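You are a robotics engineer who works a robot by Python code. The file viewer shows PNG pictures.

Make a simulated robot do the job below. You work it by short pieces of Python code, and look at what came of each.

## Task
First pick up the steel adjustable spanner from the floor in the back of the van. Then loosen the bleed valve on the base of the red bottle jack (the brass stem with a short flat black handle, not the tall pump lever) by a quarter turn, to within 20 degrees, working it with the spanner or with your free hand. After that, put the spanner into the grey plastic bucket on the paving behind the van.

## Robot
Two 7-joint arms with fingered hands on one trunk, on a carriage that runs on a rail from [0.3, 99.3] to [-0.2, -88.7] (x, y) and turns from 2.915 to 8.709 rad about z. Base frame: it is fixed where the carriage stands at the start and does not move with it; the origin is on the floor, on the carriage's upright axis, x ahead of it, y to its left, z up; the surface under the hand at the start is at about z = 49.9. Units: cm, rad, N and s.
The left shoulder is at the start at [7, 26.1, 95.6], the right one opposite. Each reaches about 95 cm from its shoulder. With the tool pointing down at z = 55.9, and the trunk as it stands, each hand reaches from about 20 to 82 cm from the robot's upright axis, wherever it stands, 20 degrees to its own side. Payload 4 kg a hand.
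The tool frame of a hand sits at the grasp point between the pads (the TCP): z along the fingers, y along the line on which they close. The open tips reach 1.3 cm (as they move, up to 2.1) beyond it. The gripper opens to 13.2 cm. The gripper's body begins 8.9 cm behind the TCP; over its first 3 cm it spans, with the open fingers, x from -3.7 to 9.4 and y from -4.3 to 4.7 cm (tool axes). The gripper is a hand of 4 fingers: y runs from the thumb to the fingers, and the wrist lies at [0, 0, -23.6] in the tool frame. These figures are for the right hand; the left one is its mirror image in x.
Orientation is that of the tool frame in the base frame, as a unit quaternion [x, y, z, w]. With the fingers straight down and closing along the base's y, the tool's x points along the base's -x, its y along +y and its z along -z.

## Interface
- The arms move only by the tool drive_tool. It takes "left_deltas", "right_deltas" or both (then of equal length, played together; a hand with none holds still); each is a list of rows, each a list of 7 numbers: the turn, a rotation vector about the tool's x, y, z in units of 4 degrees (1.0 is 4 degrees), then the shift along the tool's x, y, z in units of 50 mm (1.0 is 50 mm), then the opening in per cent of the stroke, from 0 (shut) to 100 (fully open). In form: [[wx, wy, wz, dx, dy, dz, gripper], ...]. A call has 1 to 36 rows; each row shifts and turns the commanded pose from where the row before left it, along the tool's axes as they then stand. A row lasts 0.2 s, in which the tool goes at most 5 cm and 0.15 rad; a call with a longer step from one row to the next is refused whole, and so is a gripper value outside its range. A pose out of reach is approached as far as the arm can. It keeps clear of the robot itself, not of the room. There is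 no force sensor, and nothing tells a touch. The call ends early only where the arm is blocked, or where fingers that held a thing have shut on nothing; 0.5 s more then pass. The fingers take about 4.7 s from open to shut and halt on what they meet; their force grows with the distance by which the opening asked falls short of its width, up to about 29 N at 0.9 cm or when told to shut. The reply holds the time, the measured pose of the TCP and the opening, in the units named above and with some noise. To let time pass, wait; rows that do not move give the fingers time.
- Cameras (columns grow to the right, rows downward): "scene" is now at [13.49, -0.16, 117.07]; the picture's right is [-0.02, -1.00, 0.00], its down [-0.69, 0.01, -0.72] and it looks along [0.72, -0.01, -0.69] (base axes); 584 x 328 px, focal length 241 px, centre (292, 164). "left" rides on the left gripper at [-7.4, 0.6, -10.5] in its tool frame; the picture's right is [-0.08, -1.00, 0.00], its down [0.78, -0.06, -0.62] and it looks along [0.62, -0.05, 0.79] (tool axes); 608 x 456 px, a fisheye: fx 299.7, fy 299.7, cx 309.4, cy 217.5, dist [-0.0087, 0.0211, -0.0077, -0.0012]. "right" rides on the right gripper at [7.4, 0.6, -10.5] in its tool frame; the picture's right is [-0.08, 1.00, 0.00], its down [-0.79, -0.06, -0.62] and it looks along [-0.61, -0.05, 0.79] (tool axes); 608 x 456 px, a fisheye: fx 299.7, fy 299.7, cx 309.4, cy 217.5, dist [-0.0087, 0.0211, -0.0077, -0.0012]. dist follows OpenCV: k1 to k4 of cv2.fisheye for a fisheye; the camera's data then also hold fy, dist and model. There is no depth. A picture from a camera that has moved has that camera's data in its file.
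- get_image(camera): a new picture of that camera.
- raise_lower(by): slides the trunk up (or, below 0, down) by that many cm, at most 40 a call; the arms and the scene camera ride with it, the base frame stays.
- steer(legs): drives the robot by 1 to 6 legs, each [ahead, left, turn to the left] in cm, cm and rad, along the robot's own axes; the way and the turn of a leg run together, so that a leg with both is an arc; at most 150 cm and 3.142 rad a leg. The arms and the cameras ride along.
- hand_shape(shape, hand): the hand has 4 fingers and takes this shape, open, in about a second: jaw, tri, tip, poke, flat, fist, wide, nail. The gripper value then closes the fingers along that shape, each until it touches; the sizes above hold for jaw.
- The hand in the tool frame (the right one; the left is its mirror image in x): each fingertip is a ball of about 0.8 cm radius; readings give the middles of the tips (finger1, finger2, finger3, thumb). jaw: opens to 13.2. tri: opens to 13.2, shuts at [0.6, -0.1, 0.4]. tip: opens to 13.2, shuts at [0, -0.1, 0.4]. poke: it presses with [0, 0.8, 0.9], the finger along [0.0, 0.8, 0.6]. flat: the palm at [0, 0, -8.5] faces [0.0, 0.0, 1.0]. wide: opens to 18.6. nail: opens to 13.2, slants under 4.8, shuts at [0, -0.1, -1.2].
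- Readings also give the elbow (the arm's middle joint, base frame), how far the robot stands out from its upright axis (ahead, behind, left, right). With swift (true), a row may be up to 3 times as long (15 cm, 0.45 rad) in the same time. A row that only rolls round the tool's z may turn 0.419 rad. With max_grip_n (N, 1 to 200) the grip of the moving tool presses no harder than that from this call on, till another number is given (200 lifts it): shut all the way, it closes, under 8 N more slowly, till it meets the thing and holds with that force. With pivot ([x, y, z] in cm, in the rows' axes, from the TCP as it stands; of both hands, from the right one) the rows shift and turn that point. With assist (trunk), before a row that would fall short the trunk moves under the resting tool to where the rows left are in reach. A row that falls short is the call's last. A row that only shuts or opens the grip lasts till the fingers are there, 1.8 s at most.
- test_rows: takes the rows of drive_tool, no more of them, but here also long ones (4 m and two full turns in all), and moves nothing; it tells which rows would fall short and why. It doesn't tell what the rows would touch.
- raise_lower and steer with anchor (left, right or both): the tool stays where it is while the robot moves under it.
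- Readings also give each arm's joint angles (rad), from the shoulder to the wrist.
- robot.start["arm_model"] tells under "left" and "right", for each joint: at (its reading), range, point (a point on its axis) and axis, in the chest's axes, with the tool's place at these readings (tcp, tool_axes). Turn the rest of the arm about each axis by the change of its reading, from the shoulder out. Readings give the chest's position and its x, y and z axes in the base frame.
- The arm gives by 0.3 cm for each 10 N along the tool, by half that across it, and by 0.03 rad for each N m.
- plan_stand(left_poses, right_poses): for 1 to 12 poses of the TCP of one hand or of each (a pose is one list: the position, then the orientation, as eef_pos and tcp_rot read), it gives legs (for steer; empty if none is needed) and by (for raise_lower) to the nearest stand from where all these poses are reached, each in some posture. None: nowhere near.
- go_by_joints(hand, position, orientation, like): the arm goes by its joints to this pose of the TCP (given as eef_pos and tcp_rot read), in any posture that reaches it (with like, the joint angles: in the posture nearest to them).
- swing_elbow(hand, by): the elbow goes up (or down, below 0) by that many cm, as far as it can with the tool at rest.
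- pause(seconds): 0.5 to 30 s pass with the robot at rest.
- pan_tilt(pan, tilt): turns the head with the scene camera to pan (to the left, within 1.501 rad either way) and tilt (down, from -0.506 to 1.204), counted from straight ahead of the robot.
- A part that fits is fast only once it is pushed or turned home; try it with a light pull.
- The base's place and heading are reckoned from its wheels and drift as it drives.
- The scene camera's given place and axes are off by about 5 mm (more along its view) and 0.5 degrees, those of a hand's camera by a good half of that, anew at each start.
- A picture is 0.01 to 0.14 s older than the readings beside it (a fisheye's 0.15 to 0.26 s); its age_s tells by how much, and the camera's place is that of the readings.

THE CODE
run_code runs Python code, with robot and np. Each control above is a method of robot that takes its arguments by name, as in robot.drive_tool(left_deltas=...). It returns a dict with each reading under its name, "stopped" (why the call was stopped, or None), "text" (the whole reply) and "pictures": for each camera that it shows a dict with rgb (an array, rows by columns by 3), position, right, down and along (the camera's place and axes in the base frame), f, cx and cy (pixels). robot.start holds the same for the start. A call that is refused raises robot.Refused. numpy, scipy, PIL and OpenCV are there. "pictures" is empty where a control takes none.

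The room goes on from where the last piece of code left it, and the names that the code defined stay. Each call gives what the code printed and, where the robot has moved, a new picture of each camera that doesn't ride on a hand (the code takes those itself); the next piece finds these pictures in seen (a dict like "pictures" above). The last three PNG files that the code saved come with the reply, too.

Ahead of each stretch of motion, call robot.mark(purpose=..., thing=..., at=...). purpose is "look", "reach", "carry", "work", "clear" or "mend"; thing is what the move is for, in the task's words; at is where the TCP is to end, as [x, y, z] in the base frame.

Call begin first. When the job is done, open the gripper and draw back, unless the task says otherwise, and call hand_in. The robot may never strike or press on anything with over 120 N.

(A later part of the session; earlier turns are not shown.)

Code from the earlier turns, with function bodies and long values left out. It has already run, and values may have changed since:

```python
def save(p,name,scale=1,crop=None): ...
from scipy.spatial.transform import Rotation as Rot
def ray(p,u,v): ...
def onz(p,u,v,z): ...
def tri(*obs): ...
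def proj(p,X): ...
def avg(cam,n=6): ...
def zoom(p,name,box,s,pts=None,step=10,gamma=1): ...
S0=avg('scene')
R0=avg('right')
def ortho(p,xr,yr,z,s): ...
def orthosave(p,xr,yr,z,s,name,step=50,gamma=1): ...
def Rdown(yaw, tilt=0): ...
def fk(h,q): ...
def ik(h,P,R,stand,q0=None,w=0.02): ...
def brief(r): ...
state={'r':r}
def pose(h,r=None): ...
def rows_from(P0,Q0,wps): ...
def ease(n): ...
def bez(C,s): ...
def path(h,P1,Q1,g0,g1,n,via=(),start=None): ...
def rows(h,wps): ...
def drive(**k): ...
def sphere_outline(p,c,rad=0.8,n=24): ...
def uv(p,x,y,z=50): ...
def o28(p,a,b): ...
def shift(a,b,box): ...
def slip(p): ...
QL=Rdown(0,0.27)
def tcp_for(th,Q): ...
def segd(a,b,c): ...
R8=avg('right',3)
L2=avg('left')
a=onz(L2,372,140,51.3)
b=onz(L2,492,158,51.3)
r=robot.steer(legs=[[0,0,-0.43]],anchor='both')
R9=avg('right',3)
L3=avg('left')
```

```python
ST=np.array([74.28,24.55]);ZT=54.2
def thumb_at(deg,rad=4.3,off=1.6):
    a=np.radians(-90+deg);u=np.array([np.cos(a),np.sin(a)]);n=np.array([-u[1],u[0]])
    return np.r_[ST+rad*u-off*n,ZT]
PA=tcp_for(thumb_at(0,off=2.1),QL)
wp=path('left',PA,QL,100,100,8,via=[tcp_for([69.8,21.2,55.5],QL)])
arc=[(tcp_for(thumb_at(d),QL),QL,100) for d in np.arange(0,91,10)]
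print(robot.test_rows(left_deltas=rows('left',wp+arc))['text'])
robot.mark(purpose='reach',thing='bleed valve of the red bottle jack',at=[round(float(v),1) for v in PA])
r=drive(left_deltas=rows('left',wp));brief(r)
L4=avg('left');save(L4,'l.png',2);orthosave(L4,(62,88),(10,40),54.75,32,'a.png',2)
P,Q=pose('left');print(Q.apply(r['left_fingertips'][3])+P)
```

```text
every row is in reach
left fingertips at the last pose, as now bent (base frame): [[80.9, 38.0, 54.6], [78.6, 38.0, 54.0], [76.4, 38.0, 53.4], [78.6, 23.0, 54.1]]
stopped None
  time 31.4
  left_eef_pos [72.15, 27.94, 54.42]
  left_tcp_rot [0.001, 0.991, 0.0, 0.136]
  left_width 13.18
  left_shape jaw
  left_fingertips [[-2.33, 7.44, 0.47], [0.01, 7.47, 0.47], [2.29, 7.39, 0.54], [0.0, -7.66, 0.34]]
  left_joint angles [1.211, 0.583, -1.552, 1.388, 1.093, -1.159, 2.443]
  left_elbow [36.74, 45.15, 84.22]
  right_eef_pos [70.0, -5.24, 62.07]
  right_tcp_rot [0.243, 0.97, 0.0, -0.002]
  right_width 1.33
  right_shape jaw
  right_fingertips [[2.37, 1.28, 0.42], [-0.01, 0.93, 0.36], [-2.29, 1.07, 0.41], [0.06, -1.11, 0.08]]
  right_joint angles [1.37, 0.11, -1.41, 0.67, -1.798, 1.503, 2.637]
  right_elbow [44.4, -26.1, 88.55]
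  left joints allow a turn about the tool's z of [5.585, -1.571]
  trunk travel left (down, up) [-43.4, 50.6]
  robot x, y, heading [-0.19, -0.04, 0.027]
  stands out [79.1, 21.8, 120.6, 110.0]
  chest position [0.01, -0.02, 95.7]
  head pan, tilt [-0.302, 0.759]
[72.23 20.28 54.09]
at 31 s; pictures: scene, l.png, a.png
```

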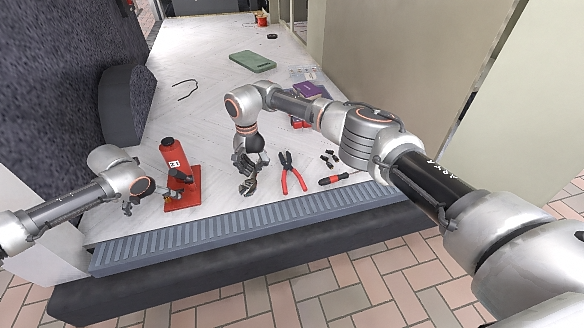

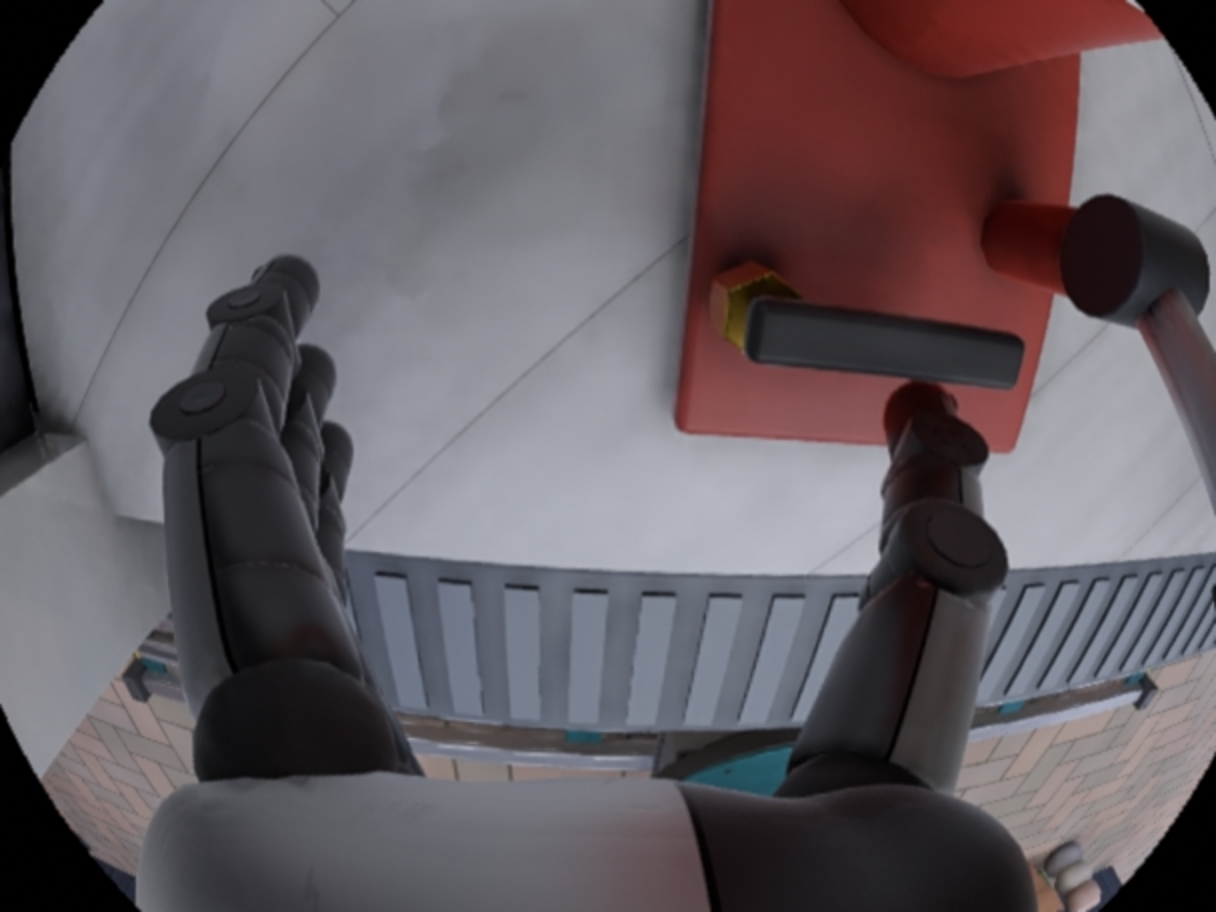

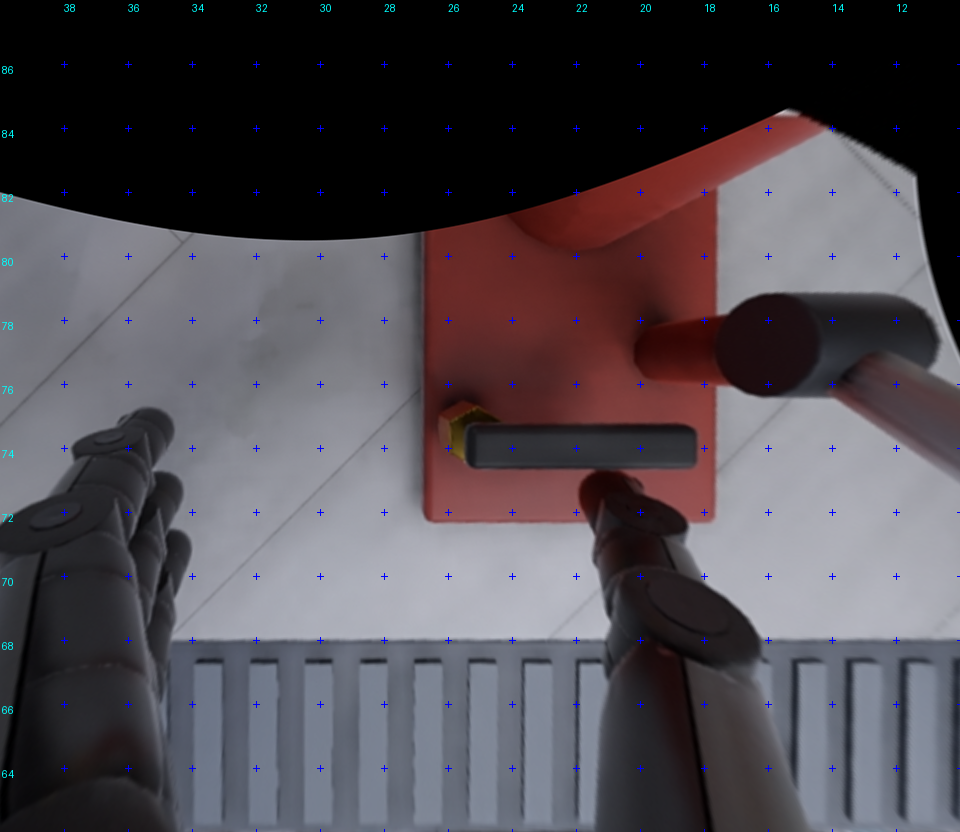

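```python
ST=np.array([74.2,24.6]);ZT=54.35
PE=tcp_for(thumb_at(90),QL)
robot.mark(purpose='work',thing='bleed valve of the red bottle jack',at=[round(float(v),1) for v in PE])
r=drive(left_deltas=rows('left',[(tcp_for(thumb_at(d),QL),QL,100) for d in (0,6,13,19,24)]))
print(r['stopped'],r['left_fingertips'],r['right_width']);P,Q=pose('left');print(Q.apply(r['left_fingertips'][3])+P,thumb_at(24))
L5=avg('left',3);save(L5,'l.png',2);orthosave(L5,(62,88),(10,40),54.85,32,'a.png',2)
```

```text
None [[-2.33, 7.44, 0.47], [0.01, 7.47, 0.47], [2.29, 7.39, 0.54], [0.0, -7.66, 0.34]] 1.33
[74.44 19.91 54.31] [74.49 20.02 54.35]
at 33 s; pictures: scene, l.png, a.png
```

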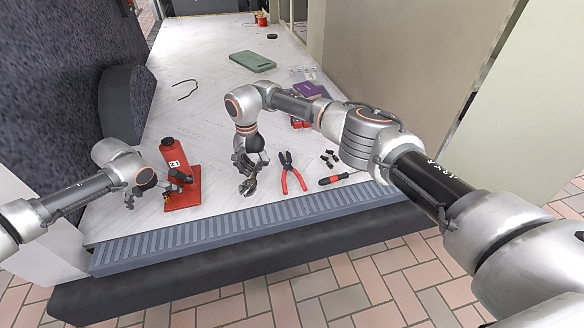

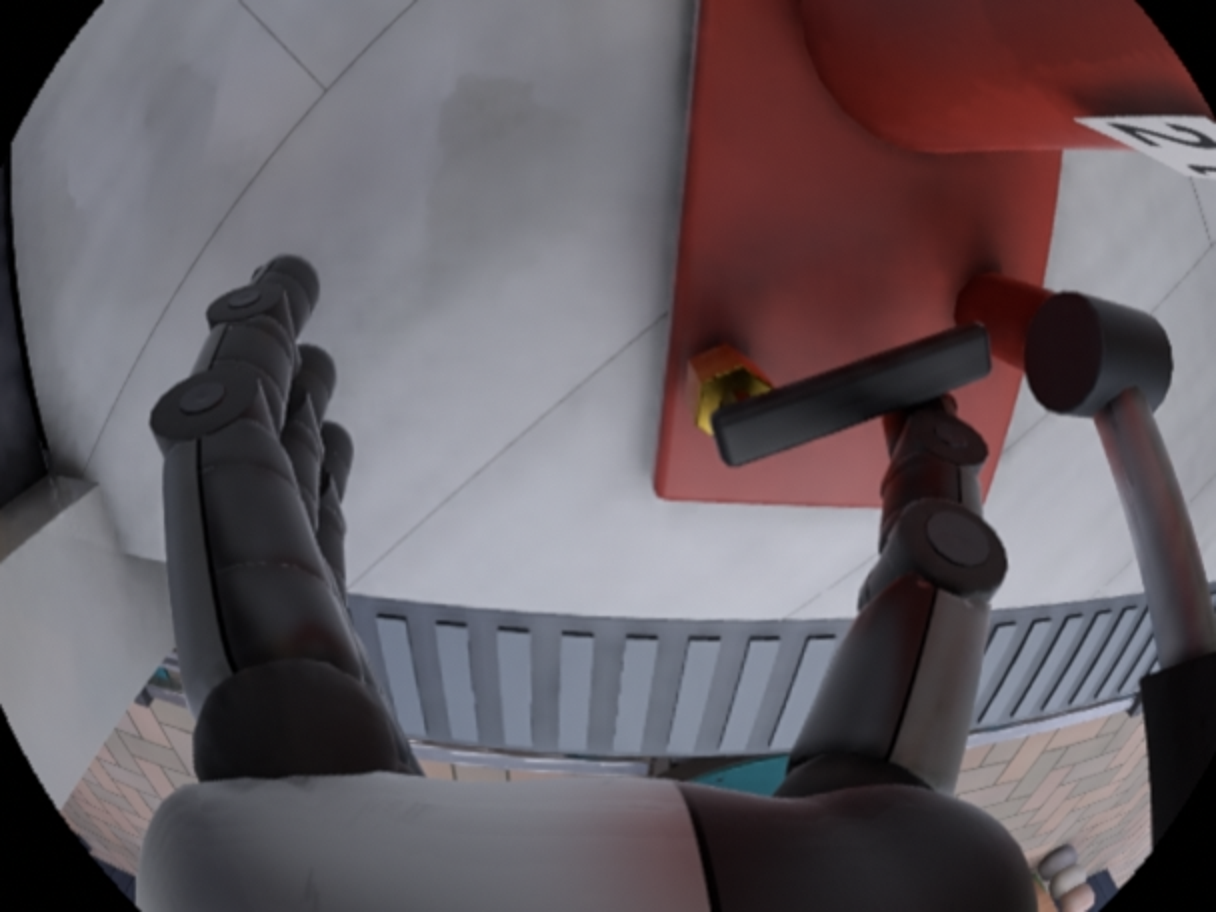

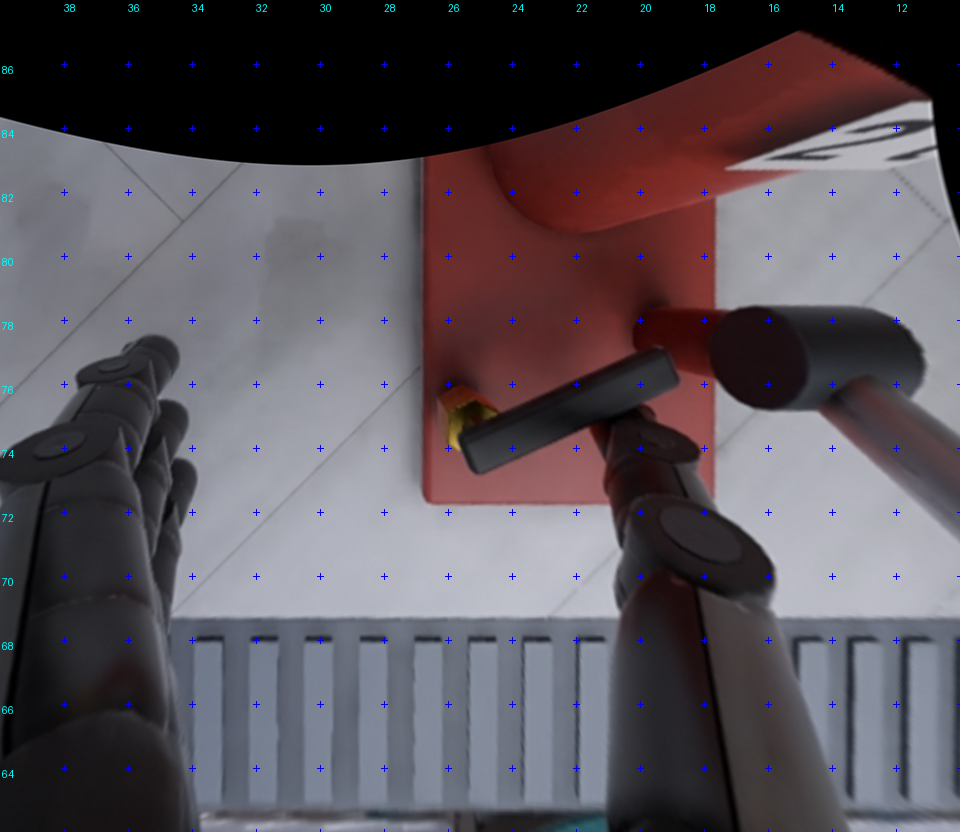

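```python
r=drive(left_deltas=rows('left',[(tcp_for(thumb_at(d),QL),QL,100) for d in (30,38,47,56,65,73,80,85,89)]))
print(r['stopped'],r['left_fingertips'],r['right_width']);P,Q=pose('left');print(Q.apply(r['left_fingertips'][3])+P,thumb_at(89))
L6=avg('left',4);save(L6,'l.png',2);orthosave(L6,(62,88),(10,40),54.85,32,'a.png',2,gamma=0.7)
R10=avg('right',3);slip(R10)
```

```text
None [[-2.33, 7.44, 0.47], [0.01, 7.47, 0.47], [2.29, 7.39, 0.54], [0.04, -7.66, 0.3]] 1.33
[78.28 22.93 54.47] [78.47 22.93 54.35]
worm (0.25, 0.0, 0.94) neck (0.75, -0.25, 0.98) tail (1.25, -0.5, 0.76)
at 35 s; pictures: scene, l.png, a.png
```

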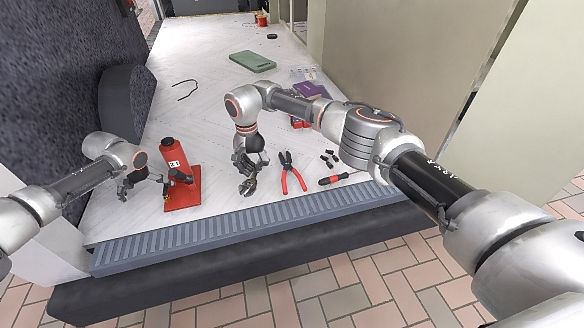

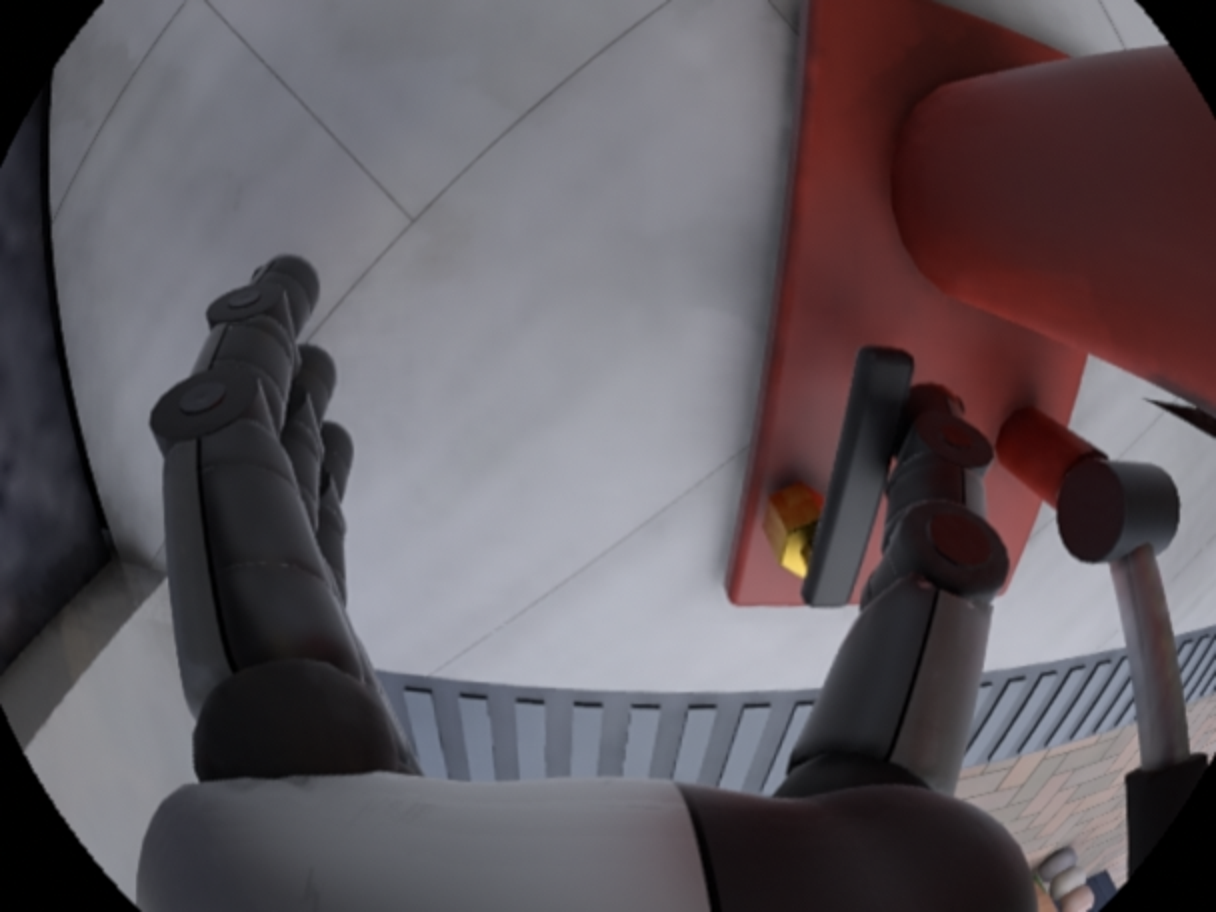

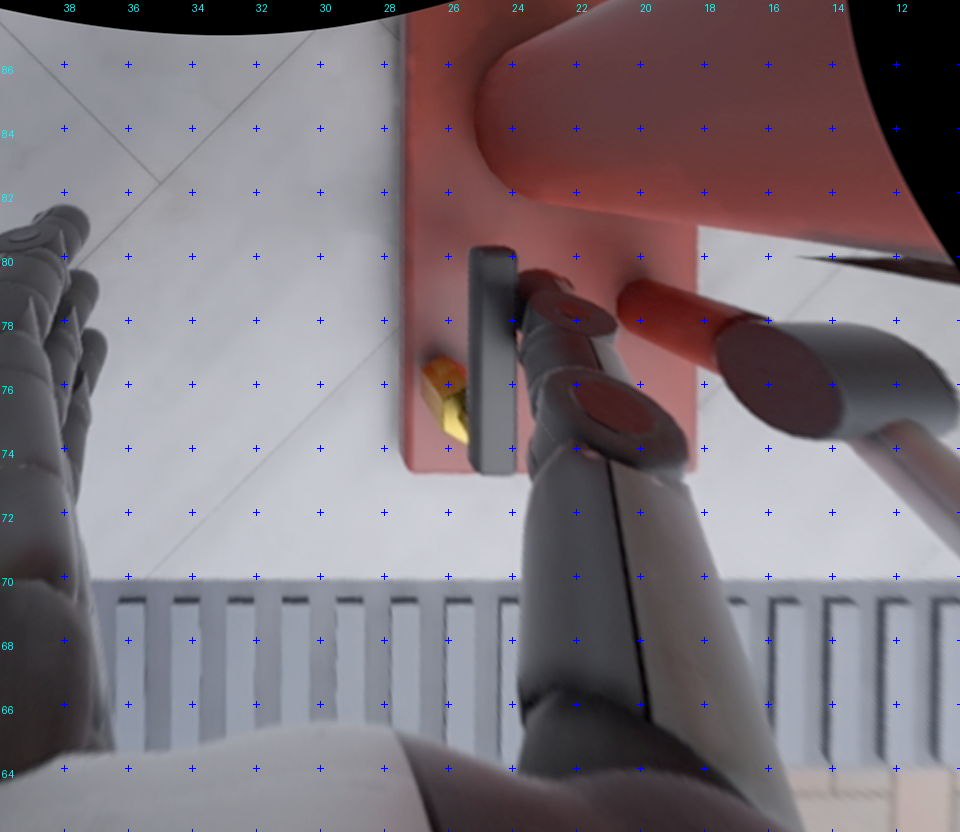

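```python
P,Q=pose('left')
w1=[(P+np.array(d),Q,100) for d in ((0,-0.3,0.3),(-0.1,-0.5,1.3),(-0.4,-0.5,3.0))]
PT=np.array([52,28,74.]);QT=Rdown(0,0.7)
def lin_path(P0,Q0,C,Q1,g0,g1,ss):
    rv=(Q0.inv()*Q1).as_rotvec();return [(bez([P0,*C],s),Q0*Rot.from_rotvec(rv*s),g0+(g1-g0)*s) for s in ss]
t=np.arange(1,15)/14;ss=0.6*t+0.4*np.sin(t*np.pi/2)
w2=lin_path(w1[-1][0],Q,[[76,33,70],PT],QT,100,100,ss)
lw=rows('left',w1+w2)
rw=rows('right',path('right',[56,-12,70],Rdown(np.radians(-12)),0,0,len(lw)))
print(np.linalg.norm(np.array(lw)[:,3:6],axis=1)*5)
print(robot.test_rows(left_deltas=lw,right_deltas=rw)['text'])
for h,PP,QQ in (('left',PT,QT),('right',[56,-12,70],Rdown(np.radians(-12)))):
    q,e,p=ik(h,PP,QQ,(0,0.027,95.7),state['r'][h+'_joint angles']);print(q,e,p[3],np.hypot(*p[3][:2]))
```

```text
[0.42 1.02 1.73 2.19 2.14 2.14 2.19 2.27 2.36 2.44 2.51 2.55 2.56 2.53 2.46 2.35 2.21]
every row is in reach
left fingertips at the last pose, as now bent (base frame): [[54.2, 35.3, 75.2], [52.5, 35.3, 73.7], [50.7, 35.3, 72.2], [52.4, 20.2, 73.8]]
right fingertips at the last pose, as now bent (base frame): [[54.1, -10.2, 69.7], [56.2, -11.0, 69.7], [58.5, -11.3, 69.7], [55.8, -13.0, 70.0]]
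[ 0.41  0.54 -0.49  2.51  0.34 -1.95  2.34] 0.00022797630543906273 [21.28 44.62 66.76] 49.434358754908665
[ 1.41  0.54 -1.39  1.54 -1.71  1.66  2.79] 2.7142273920957462e-05 [ 41.28 -41.67  91.03] 58.6529941351035
at 35 s; pictures: scene
```

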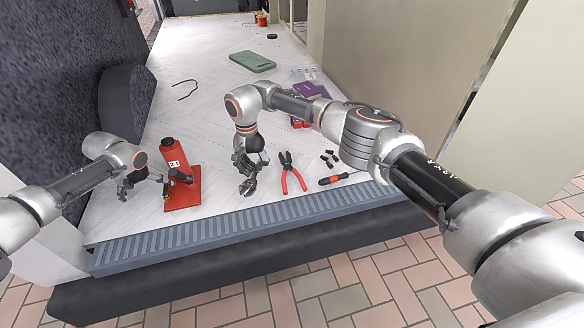

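```python
PT=np.array([49,25,73.]);QT=Rdown(0,0.1)
t=np.arange(1,16)/15;ss=np.cumsum([2,2.4,2.8,3,3,3,3,3,2.8,2.5,2.2,1.8,1.4,1,0.5]);ss=ss/ss[-1]
w2=lin_path(w1[-1][0],Q,[[75,33,69],PT],QT,100,100,ss)
lw=rows('left',w1+w2)
rw=rows('right',path('right',[56,-12,70],Rdown(np.radians(-12)),0,0,len(lw)))
tt=robot.test_rows(left_deltas=lw,right_deltas=rw)['text'];print(tt)
if tt.startswith('every row'):
    robot.mark(purpose='clear',thing='bleed valve of the red bottle jack',at=[49,25,73])
    r=drive(left_deltas=lw,right_deltas=rw);brief(r)
    R11=avg('right',3);slip(R11)
    L7=avg('left',3);save(L7,'l.png',2)
    S6=avg('scene',4);zoom(S6,'s.png',(140,125,220,220),9)
    orthosave(L7,(-150,150),(-200,200),0,2.5,'a.png')
```

```text
every row is in reach
left fingertips at the last pose, as now bent (base frame): [[51.5, 32.3, 72.8], [49.2, 32.3, 72.5], [46.9, 32.3, 72.3], [49.2, 17.2, 72.7]]
right fingertips at the last pose, as now bent (base frame): [[54.1, -10.2, 69.7], [56.3, -11.0, 69.7], [58.5, -11.3, 69.7], [55.8, -13.0, 70.0]]
stopped None
  time 39.3
  left_eef_pos [49.05, 24.9, 72.96]
  left_tcp_rot [-0.004, 0.999, 0.0, 0.048]
  left_width 13.19
  left_shape jaw
  left_fingertips [[-2.33, 7.44, 0.47], [0.01, 7.47, 0.47], [2.29, 7.39, 0.54], [-0.03, -7.51, 0.3]]
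  left_joint angles [1.477, 0.932, -1.445, 2.313, 1.468, -1.625, 2.927]
  left_elbow [30.15, 55.02, 93.53]
  right_eef_pos [56.06, -12.08, 70.17]
  right_tcp_rot [0.106, 0.994, 0.002, -0.001]
  right_width 1.33
  right_shape jaw
  right_fingertips [[2.37, 1.28, 0.42], [-0.01, 0.93, 0.36], [-2.29, 1.07, 0.41], [0.06, -1.11, 0.08]]
  right_joint angles [1.417, 0.541, -1.386, 1.539, -1.703, 1.669, 2.787]
  right_elbow [41.0, -41.62, 90.79]
  left joints allow a turn about the tool's z of [5.934, 0.0]
  right joints allow a turn about the tool's z of [0.175, -5.76]
  trunk travel left (down, up) [-43.4, 50.6]
  robot x, y, heading [-0.19, -0.04, 0.027]
  stands out [66.0, 21.8, 120.6, 110.0]
  chest position [0.08, -0.01, 95.49]
  head pan, tilt [-0.302, 0.759]
worm (0.0, -0.25, 0.8) neck (-3.25, 2.25, 0.92) tail (5.75, 12.0, 0.65)
at 39 s; pictures: scene, l.png, s.png, a.png
```

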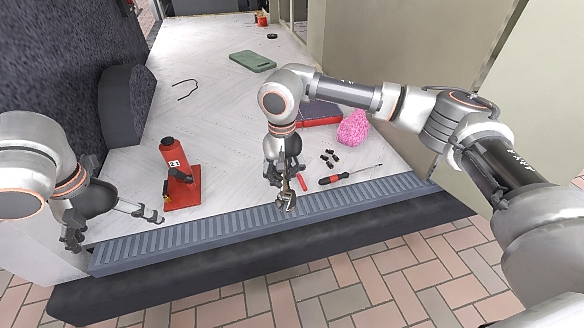

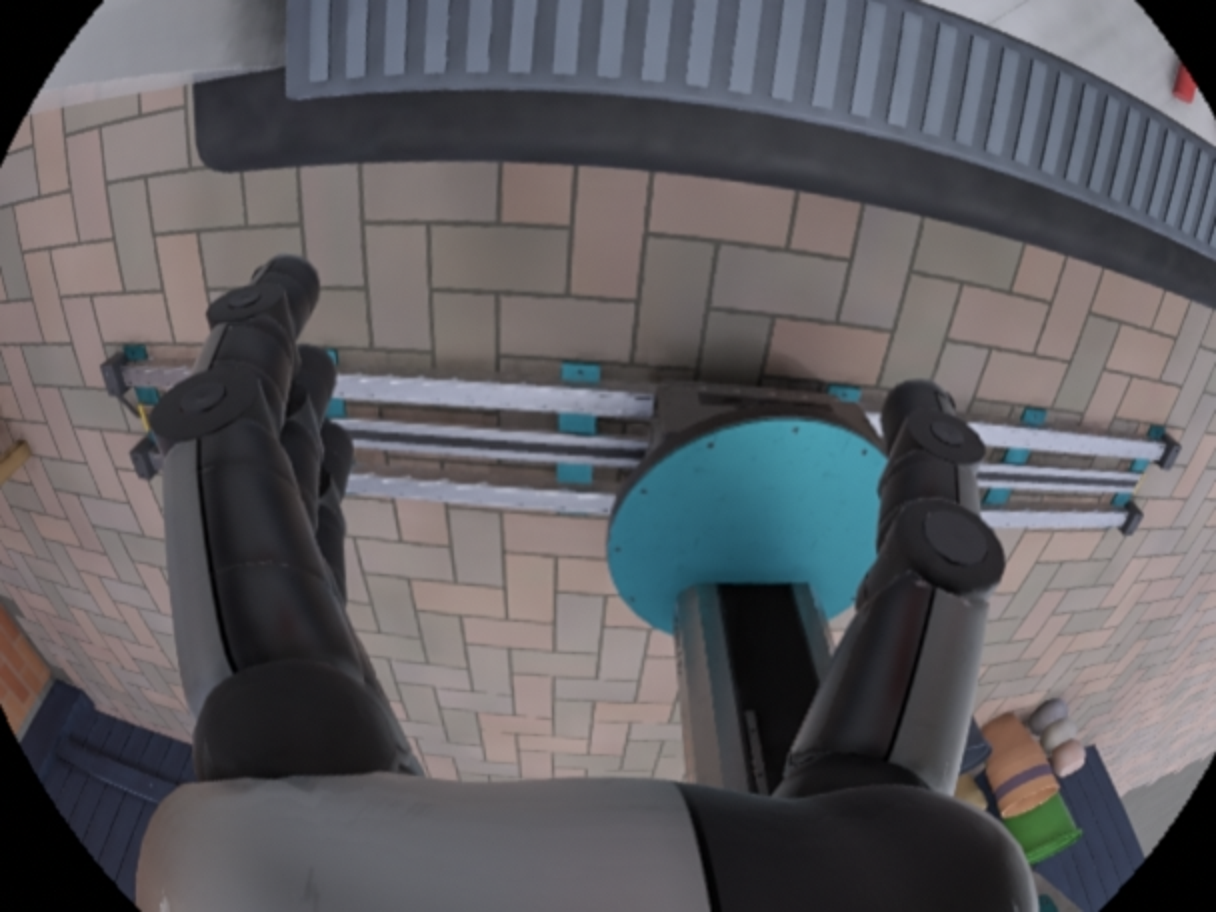

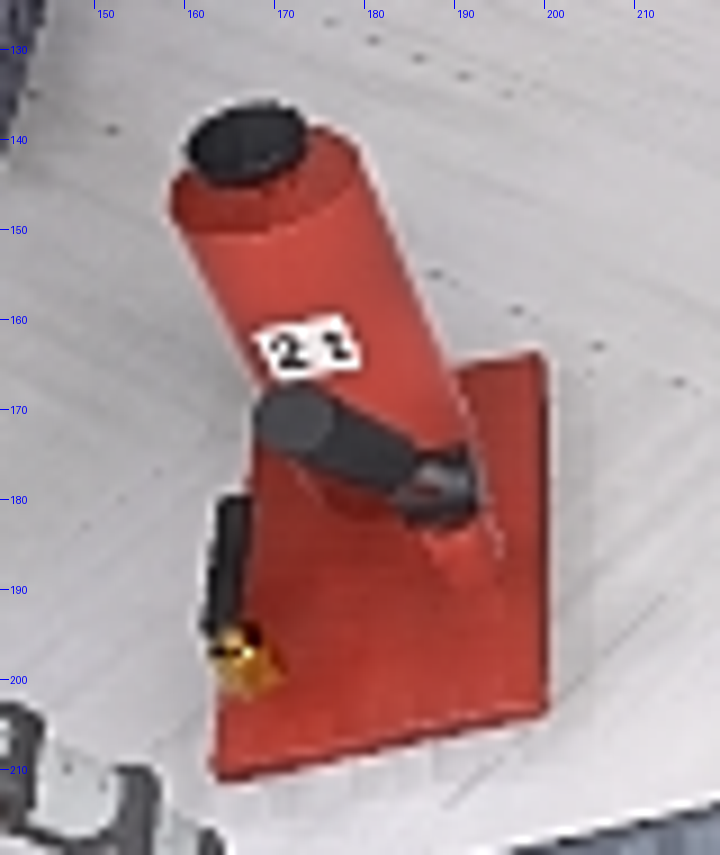

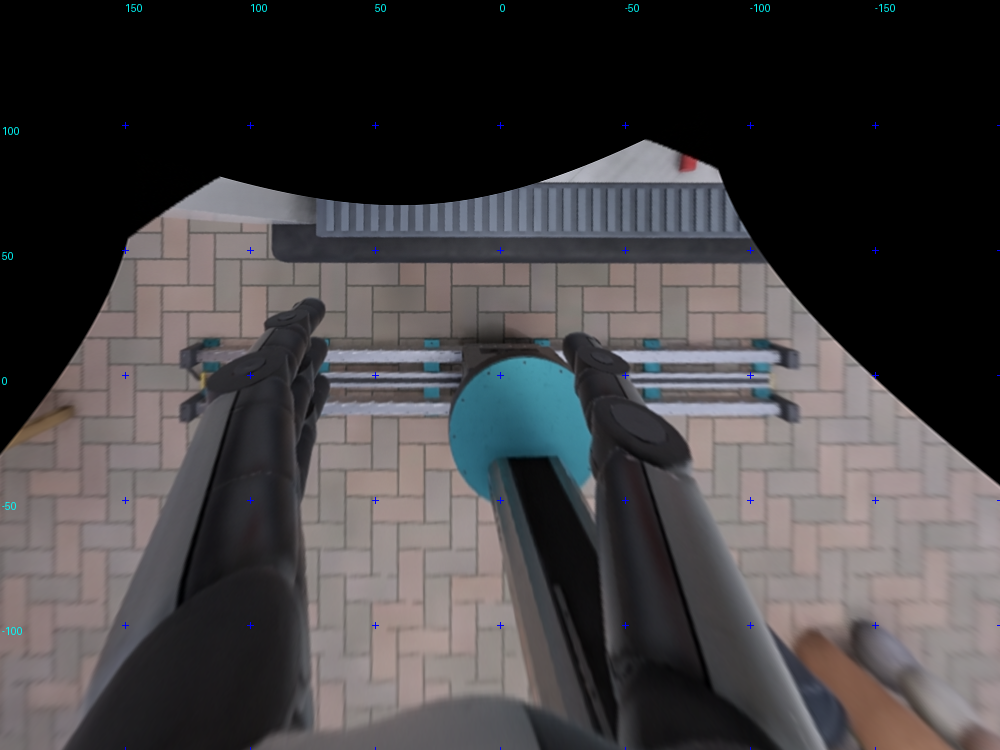

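```python
zoom(R11,'r.png',(200,0,440,330),3,step=20)
save(S6,'s.png',2.5);save(R11,'r2.png',2)
a=onz(S6,163.7,194,54.8);b=onz(S6,165.6,180,54.8);print('valve dir',np.degrees(np.arctan2(*(b-a)[[1,0]])))
```

```text
valve dir -0.20680217365897982
at 39 s; pictures: r.png, s.png, r2.png
```

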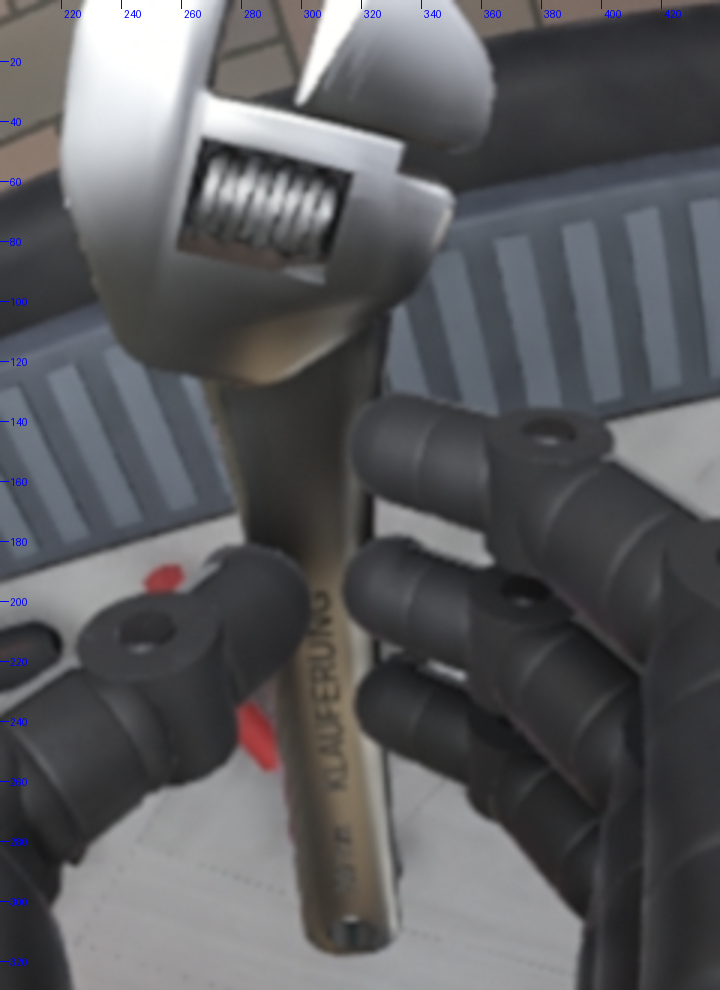

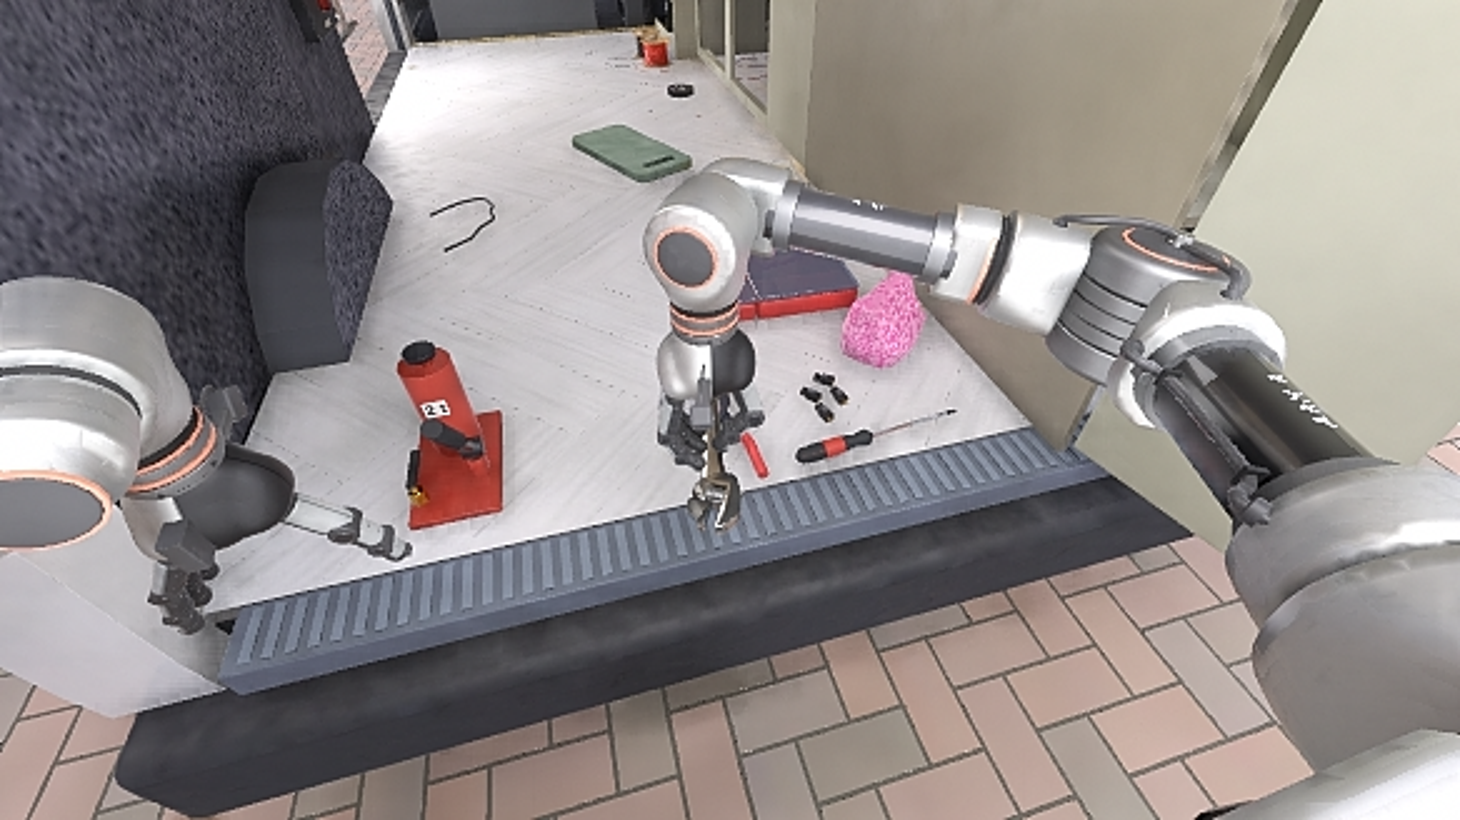

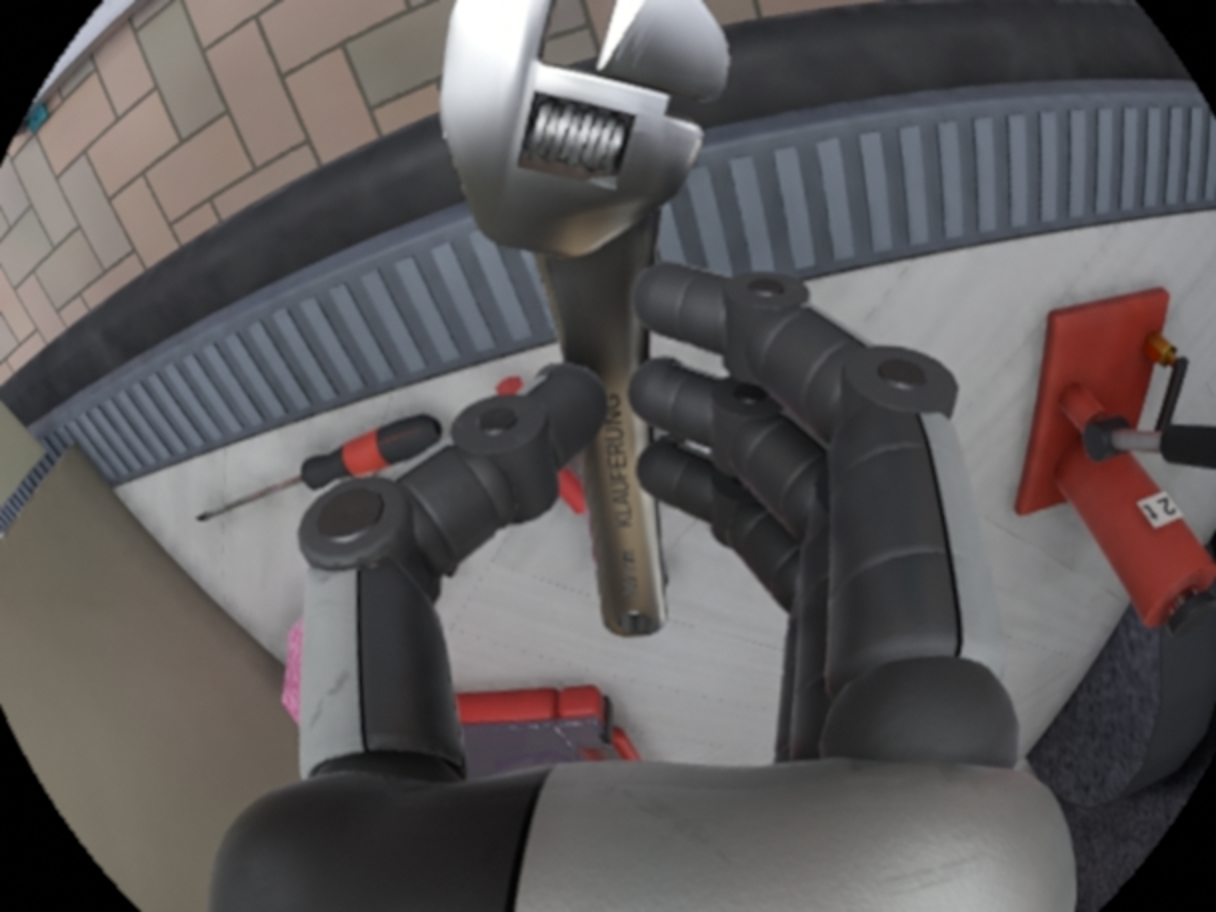

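```python
at=Rot.from_euler('z',-2.33).apply(pose('right')[0])
robot.mark(purpose='carry',thing='steel adjustable spanner to the grey plastic bucket',at=[round(float(v),1) for v in at])
r=robot.steer(legs=[[0,0,-2.33]]);state['r']=r;brief(r)
R12=avg('right',3);save(R12,'r.png',2)
S7=avg('scene',4);save(S7,'s.png',2.5)
```

```text
stopped None
  time 45.2
  left_eef_pos [-15.3, -52.87, 73.03]
  left_tcp_rot [0.915, 0.401, -0.043, 0.019]
  left_width 13.19
  left_shape jaw
  left_fingertips [[-2.33, 7.44, 0.47], [0.01, 7.47, 0.47], [2.29, 7.39, 0.54], [-0.03, -7.51, 0.3]]
  left_joint angles [1.477, 0.93, -1.445, 2.311, 1.47, -1.625, 2.925]
  left_elbow [19.26, -59.8, 93.66]
  right_eef_pos [-46.93, -32.68, 70.17]
  right_tcp_rot [0.955, 0.298, 0.0, -0.003]
  right_width 1.33
  right_shape jaw
  right_fingertips [[2.37, 1.28, 0.42], [-0.01, 0.93, 0.36], [-2.29, 1.07, 0.41], [0.06, -1.11, 0.08]]
  right_joint angles [1.419, 0.538, -1.389, 1.538, -1.705, 1.674, 2.789]
  right_elbow [-58.76, -1.64, 90.99]
  trunk travel left (down, up) [-43.2, 50.8]
  robot x, y, heading [0.12, -0.28, -2.298]
  stands out [90.2, 98.1, 81.8, 88.9]
  chest position [0.06, -0.03, 95.49]
  head pan, tilt [-0.302, 0.759]
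at 45 s; pictures: scene, r.png, s.png
```

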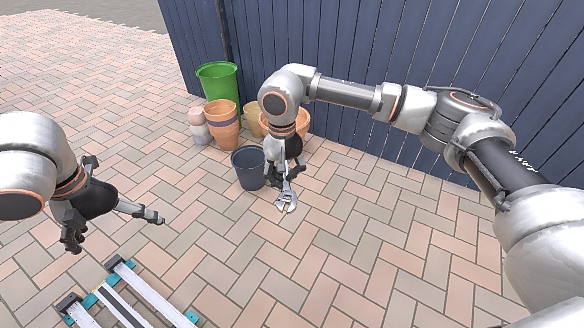

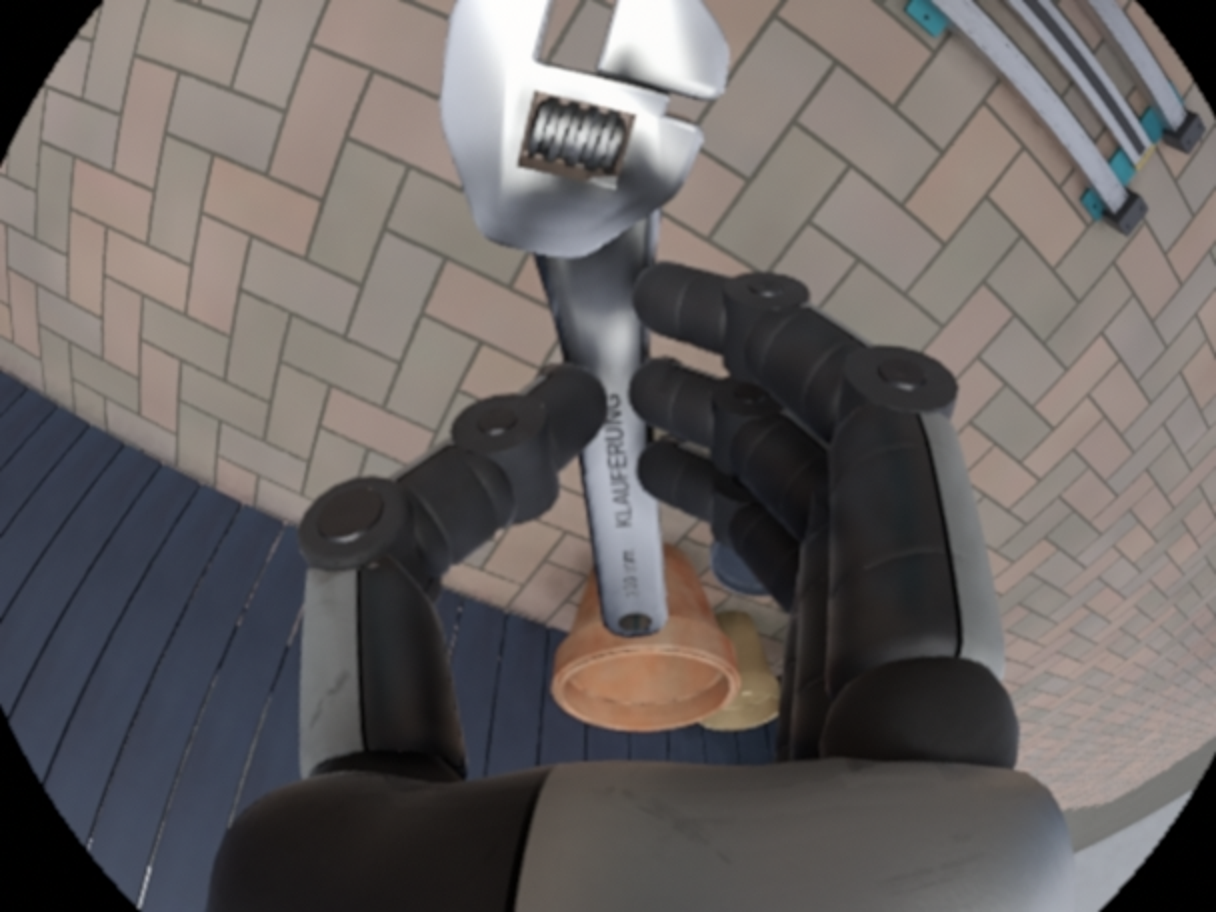

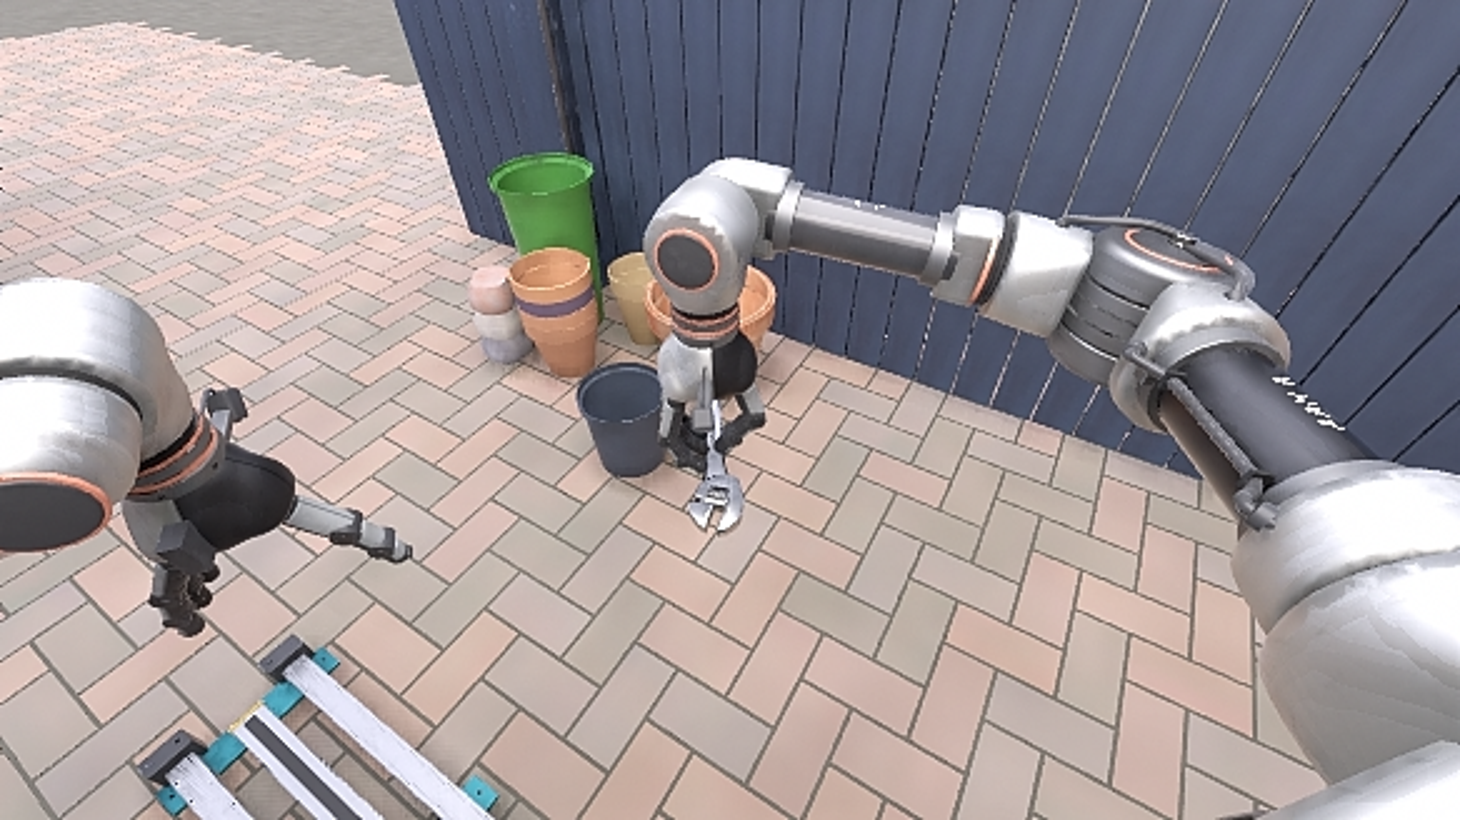

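```python
zoom(S7,'s.png',(220,135,290,200),13,step=5,gamma=0.7)
L8=avg('left',3);save(L8,'l.png',2)
```

```text
at 45 s; pictures: s.png, l.png
```

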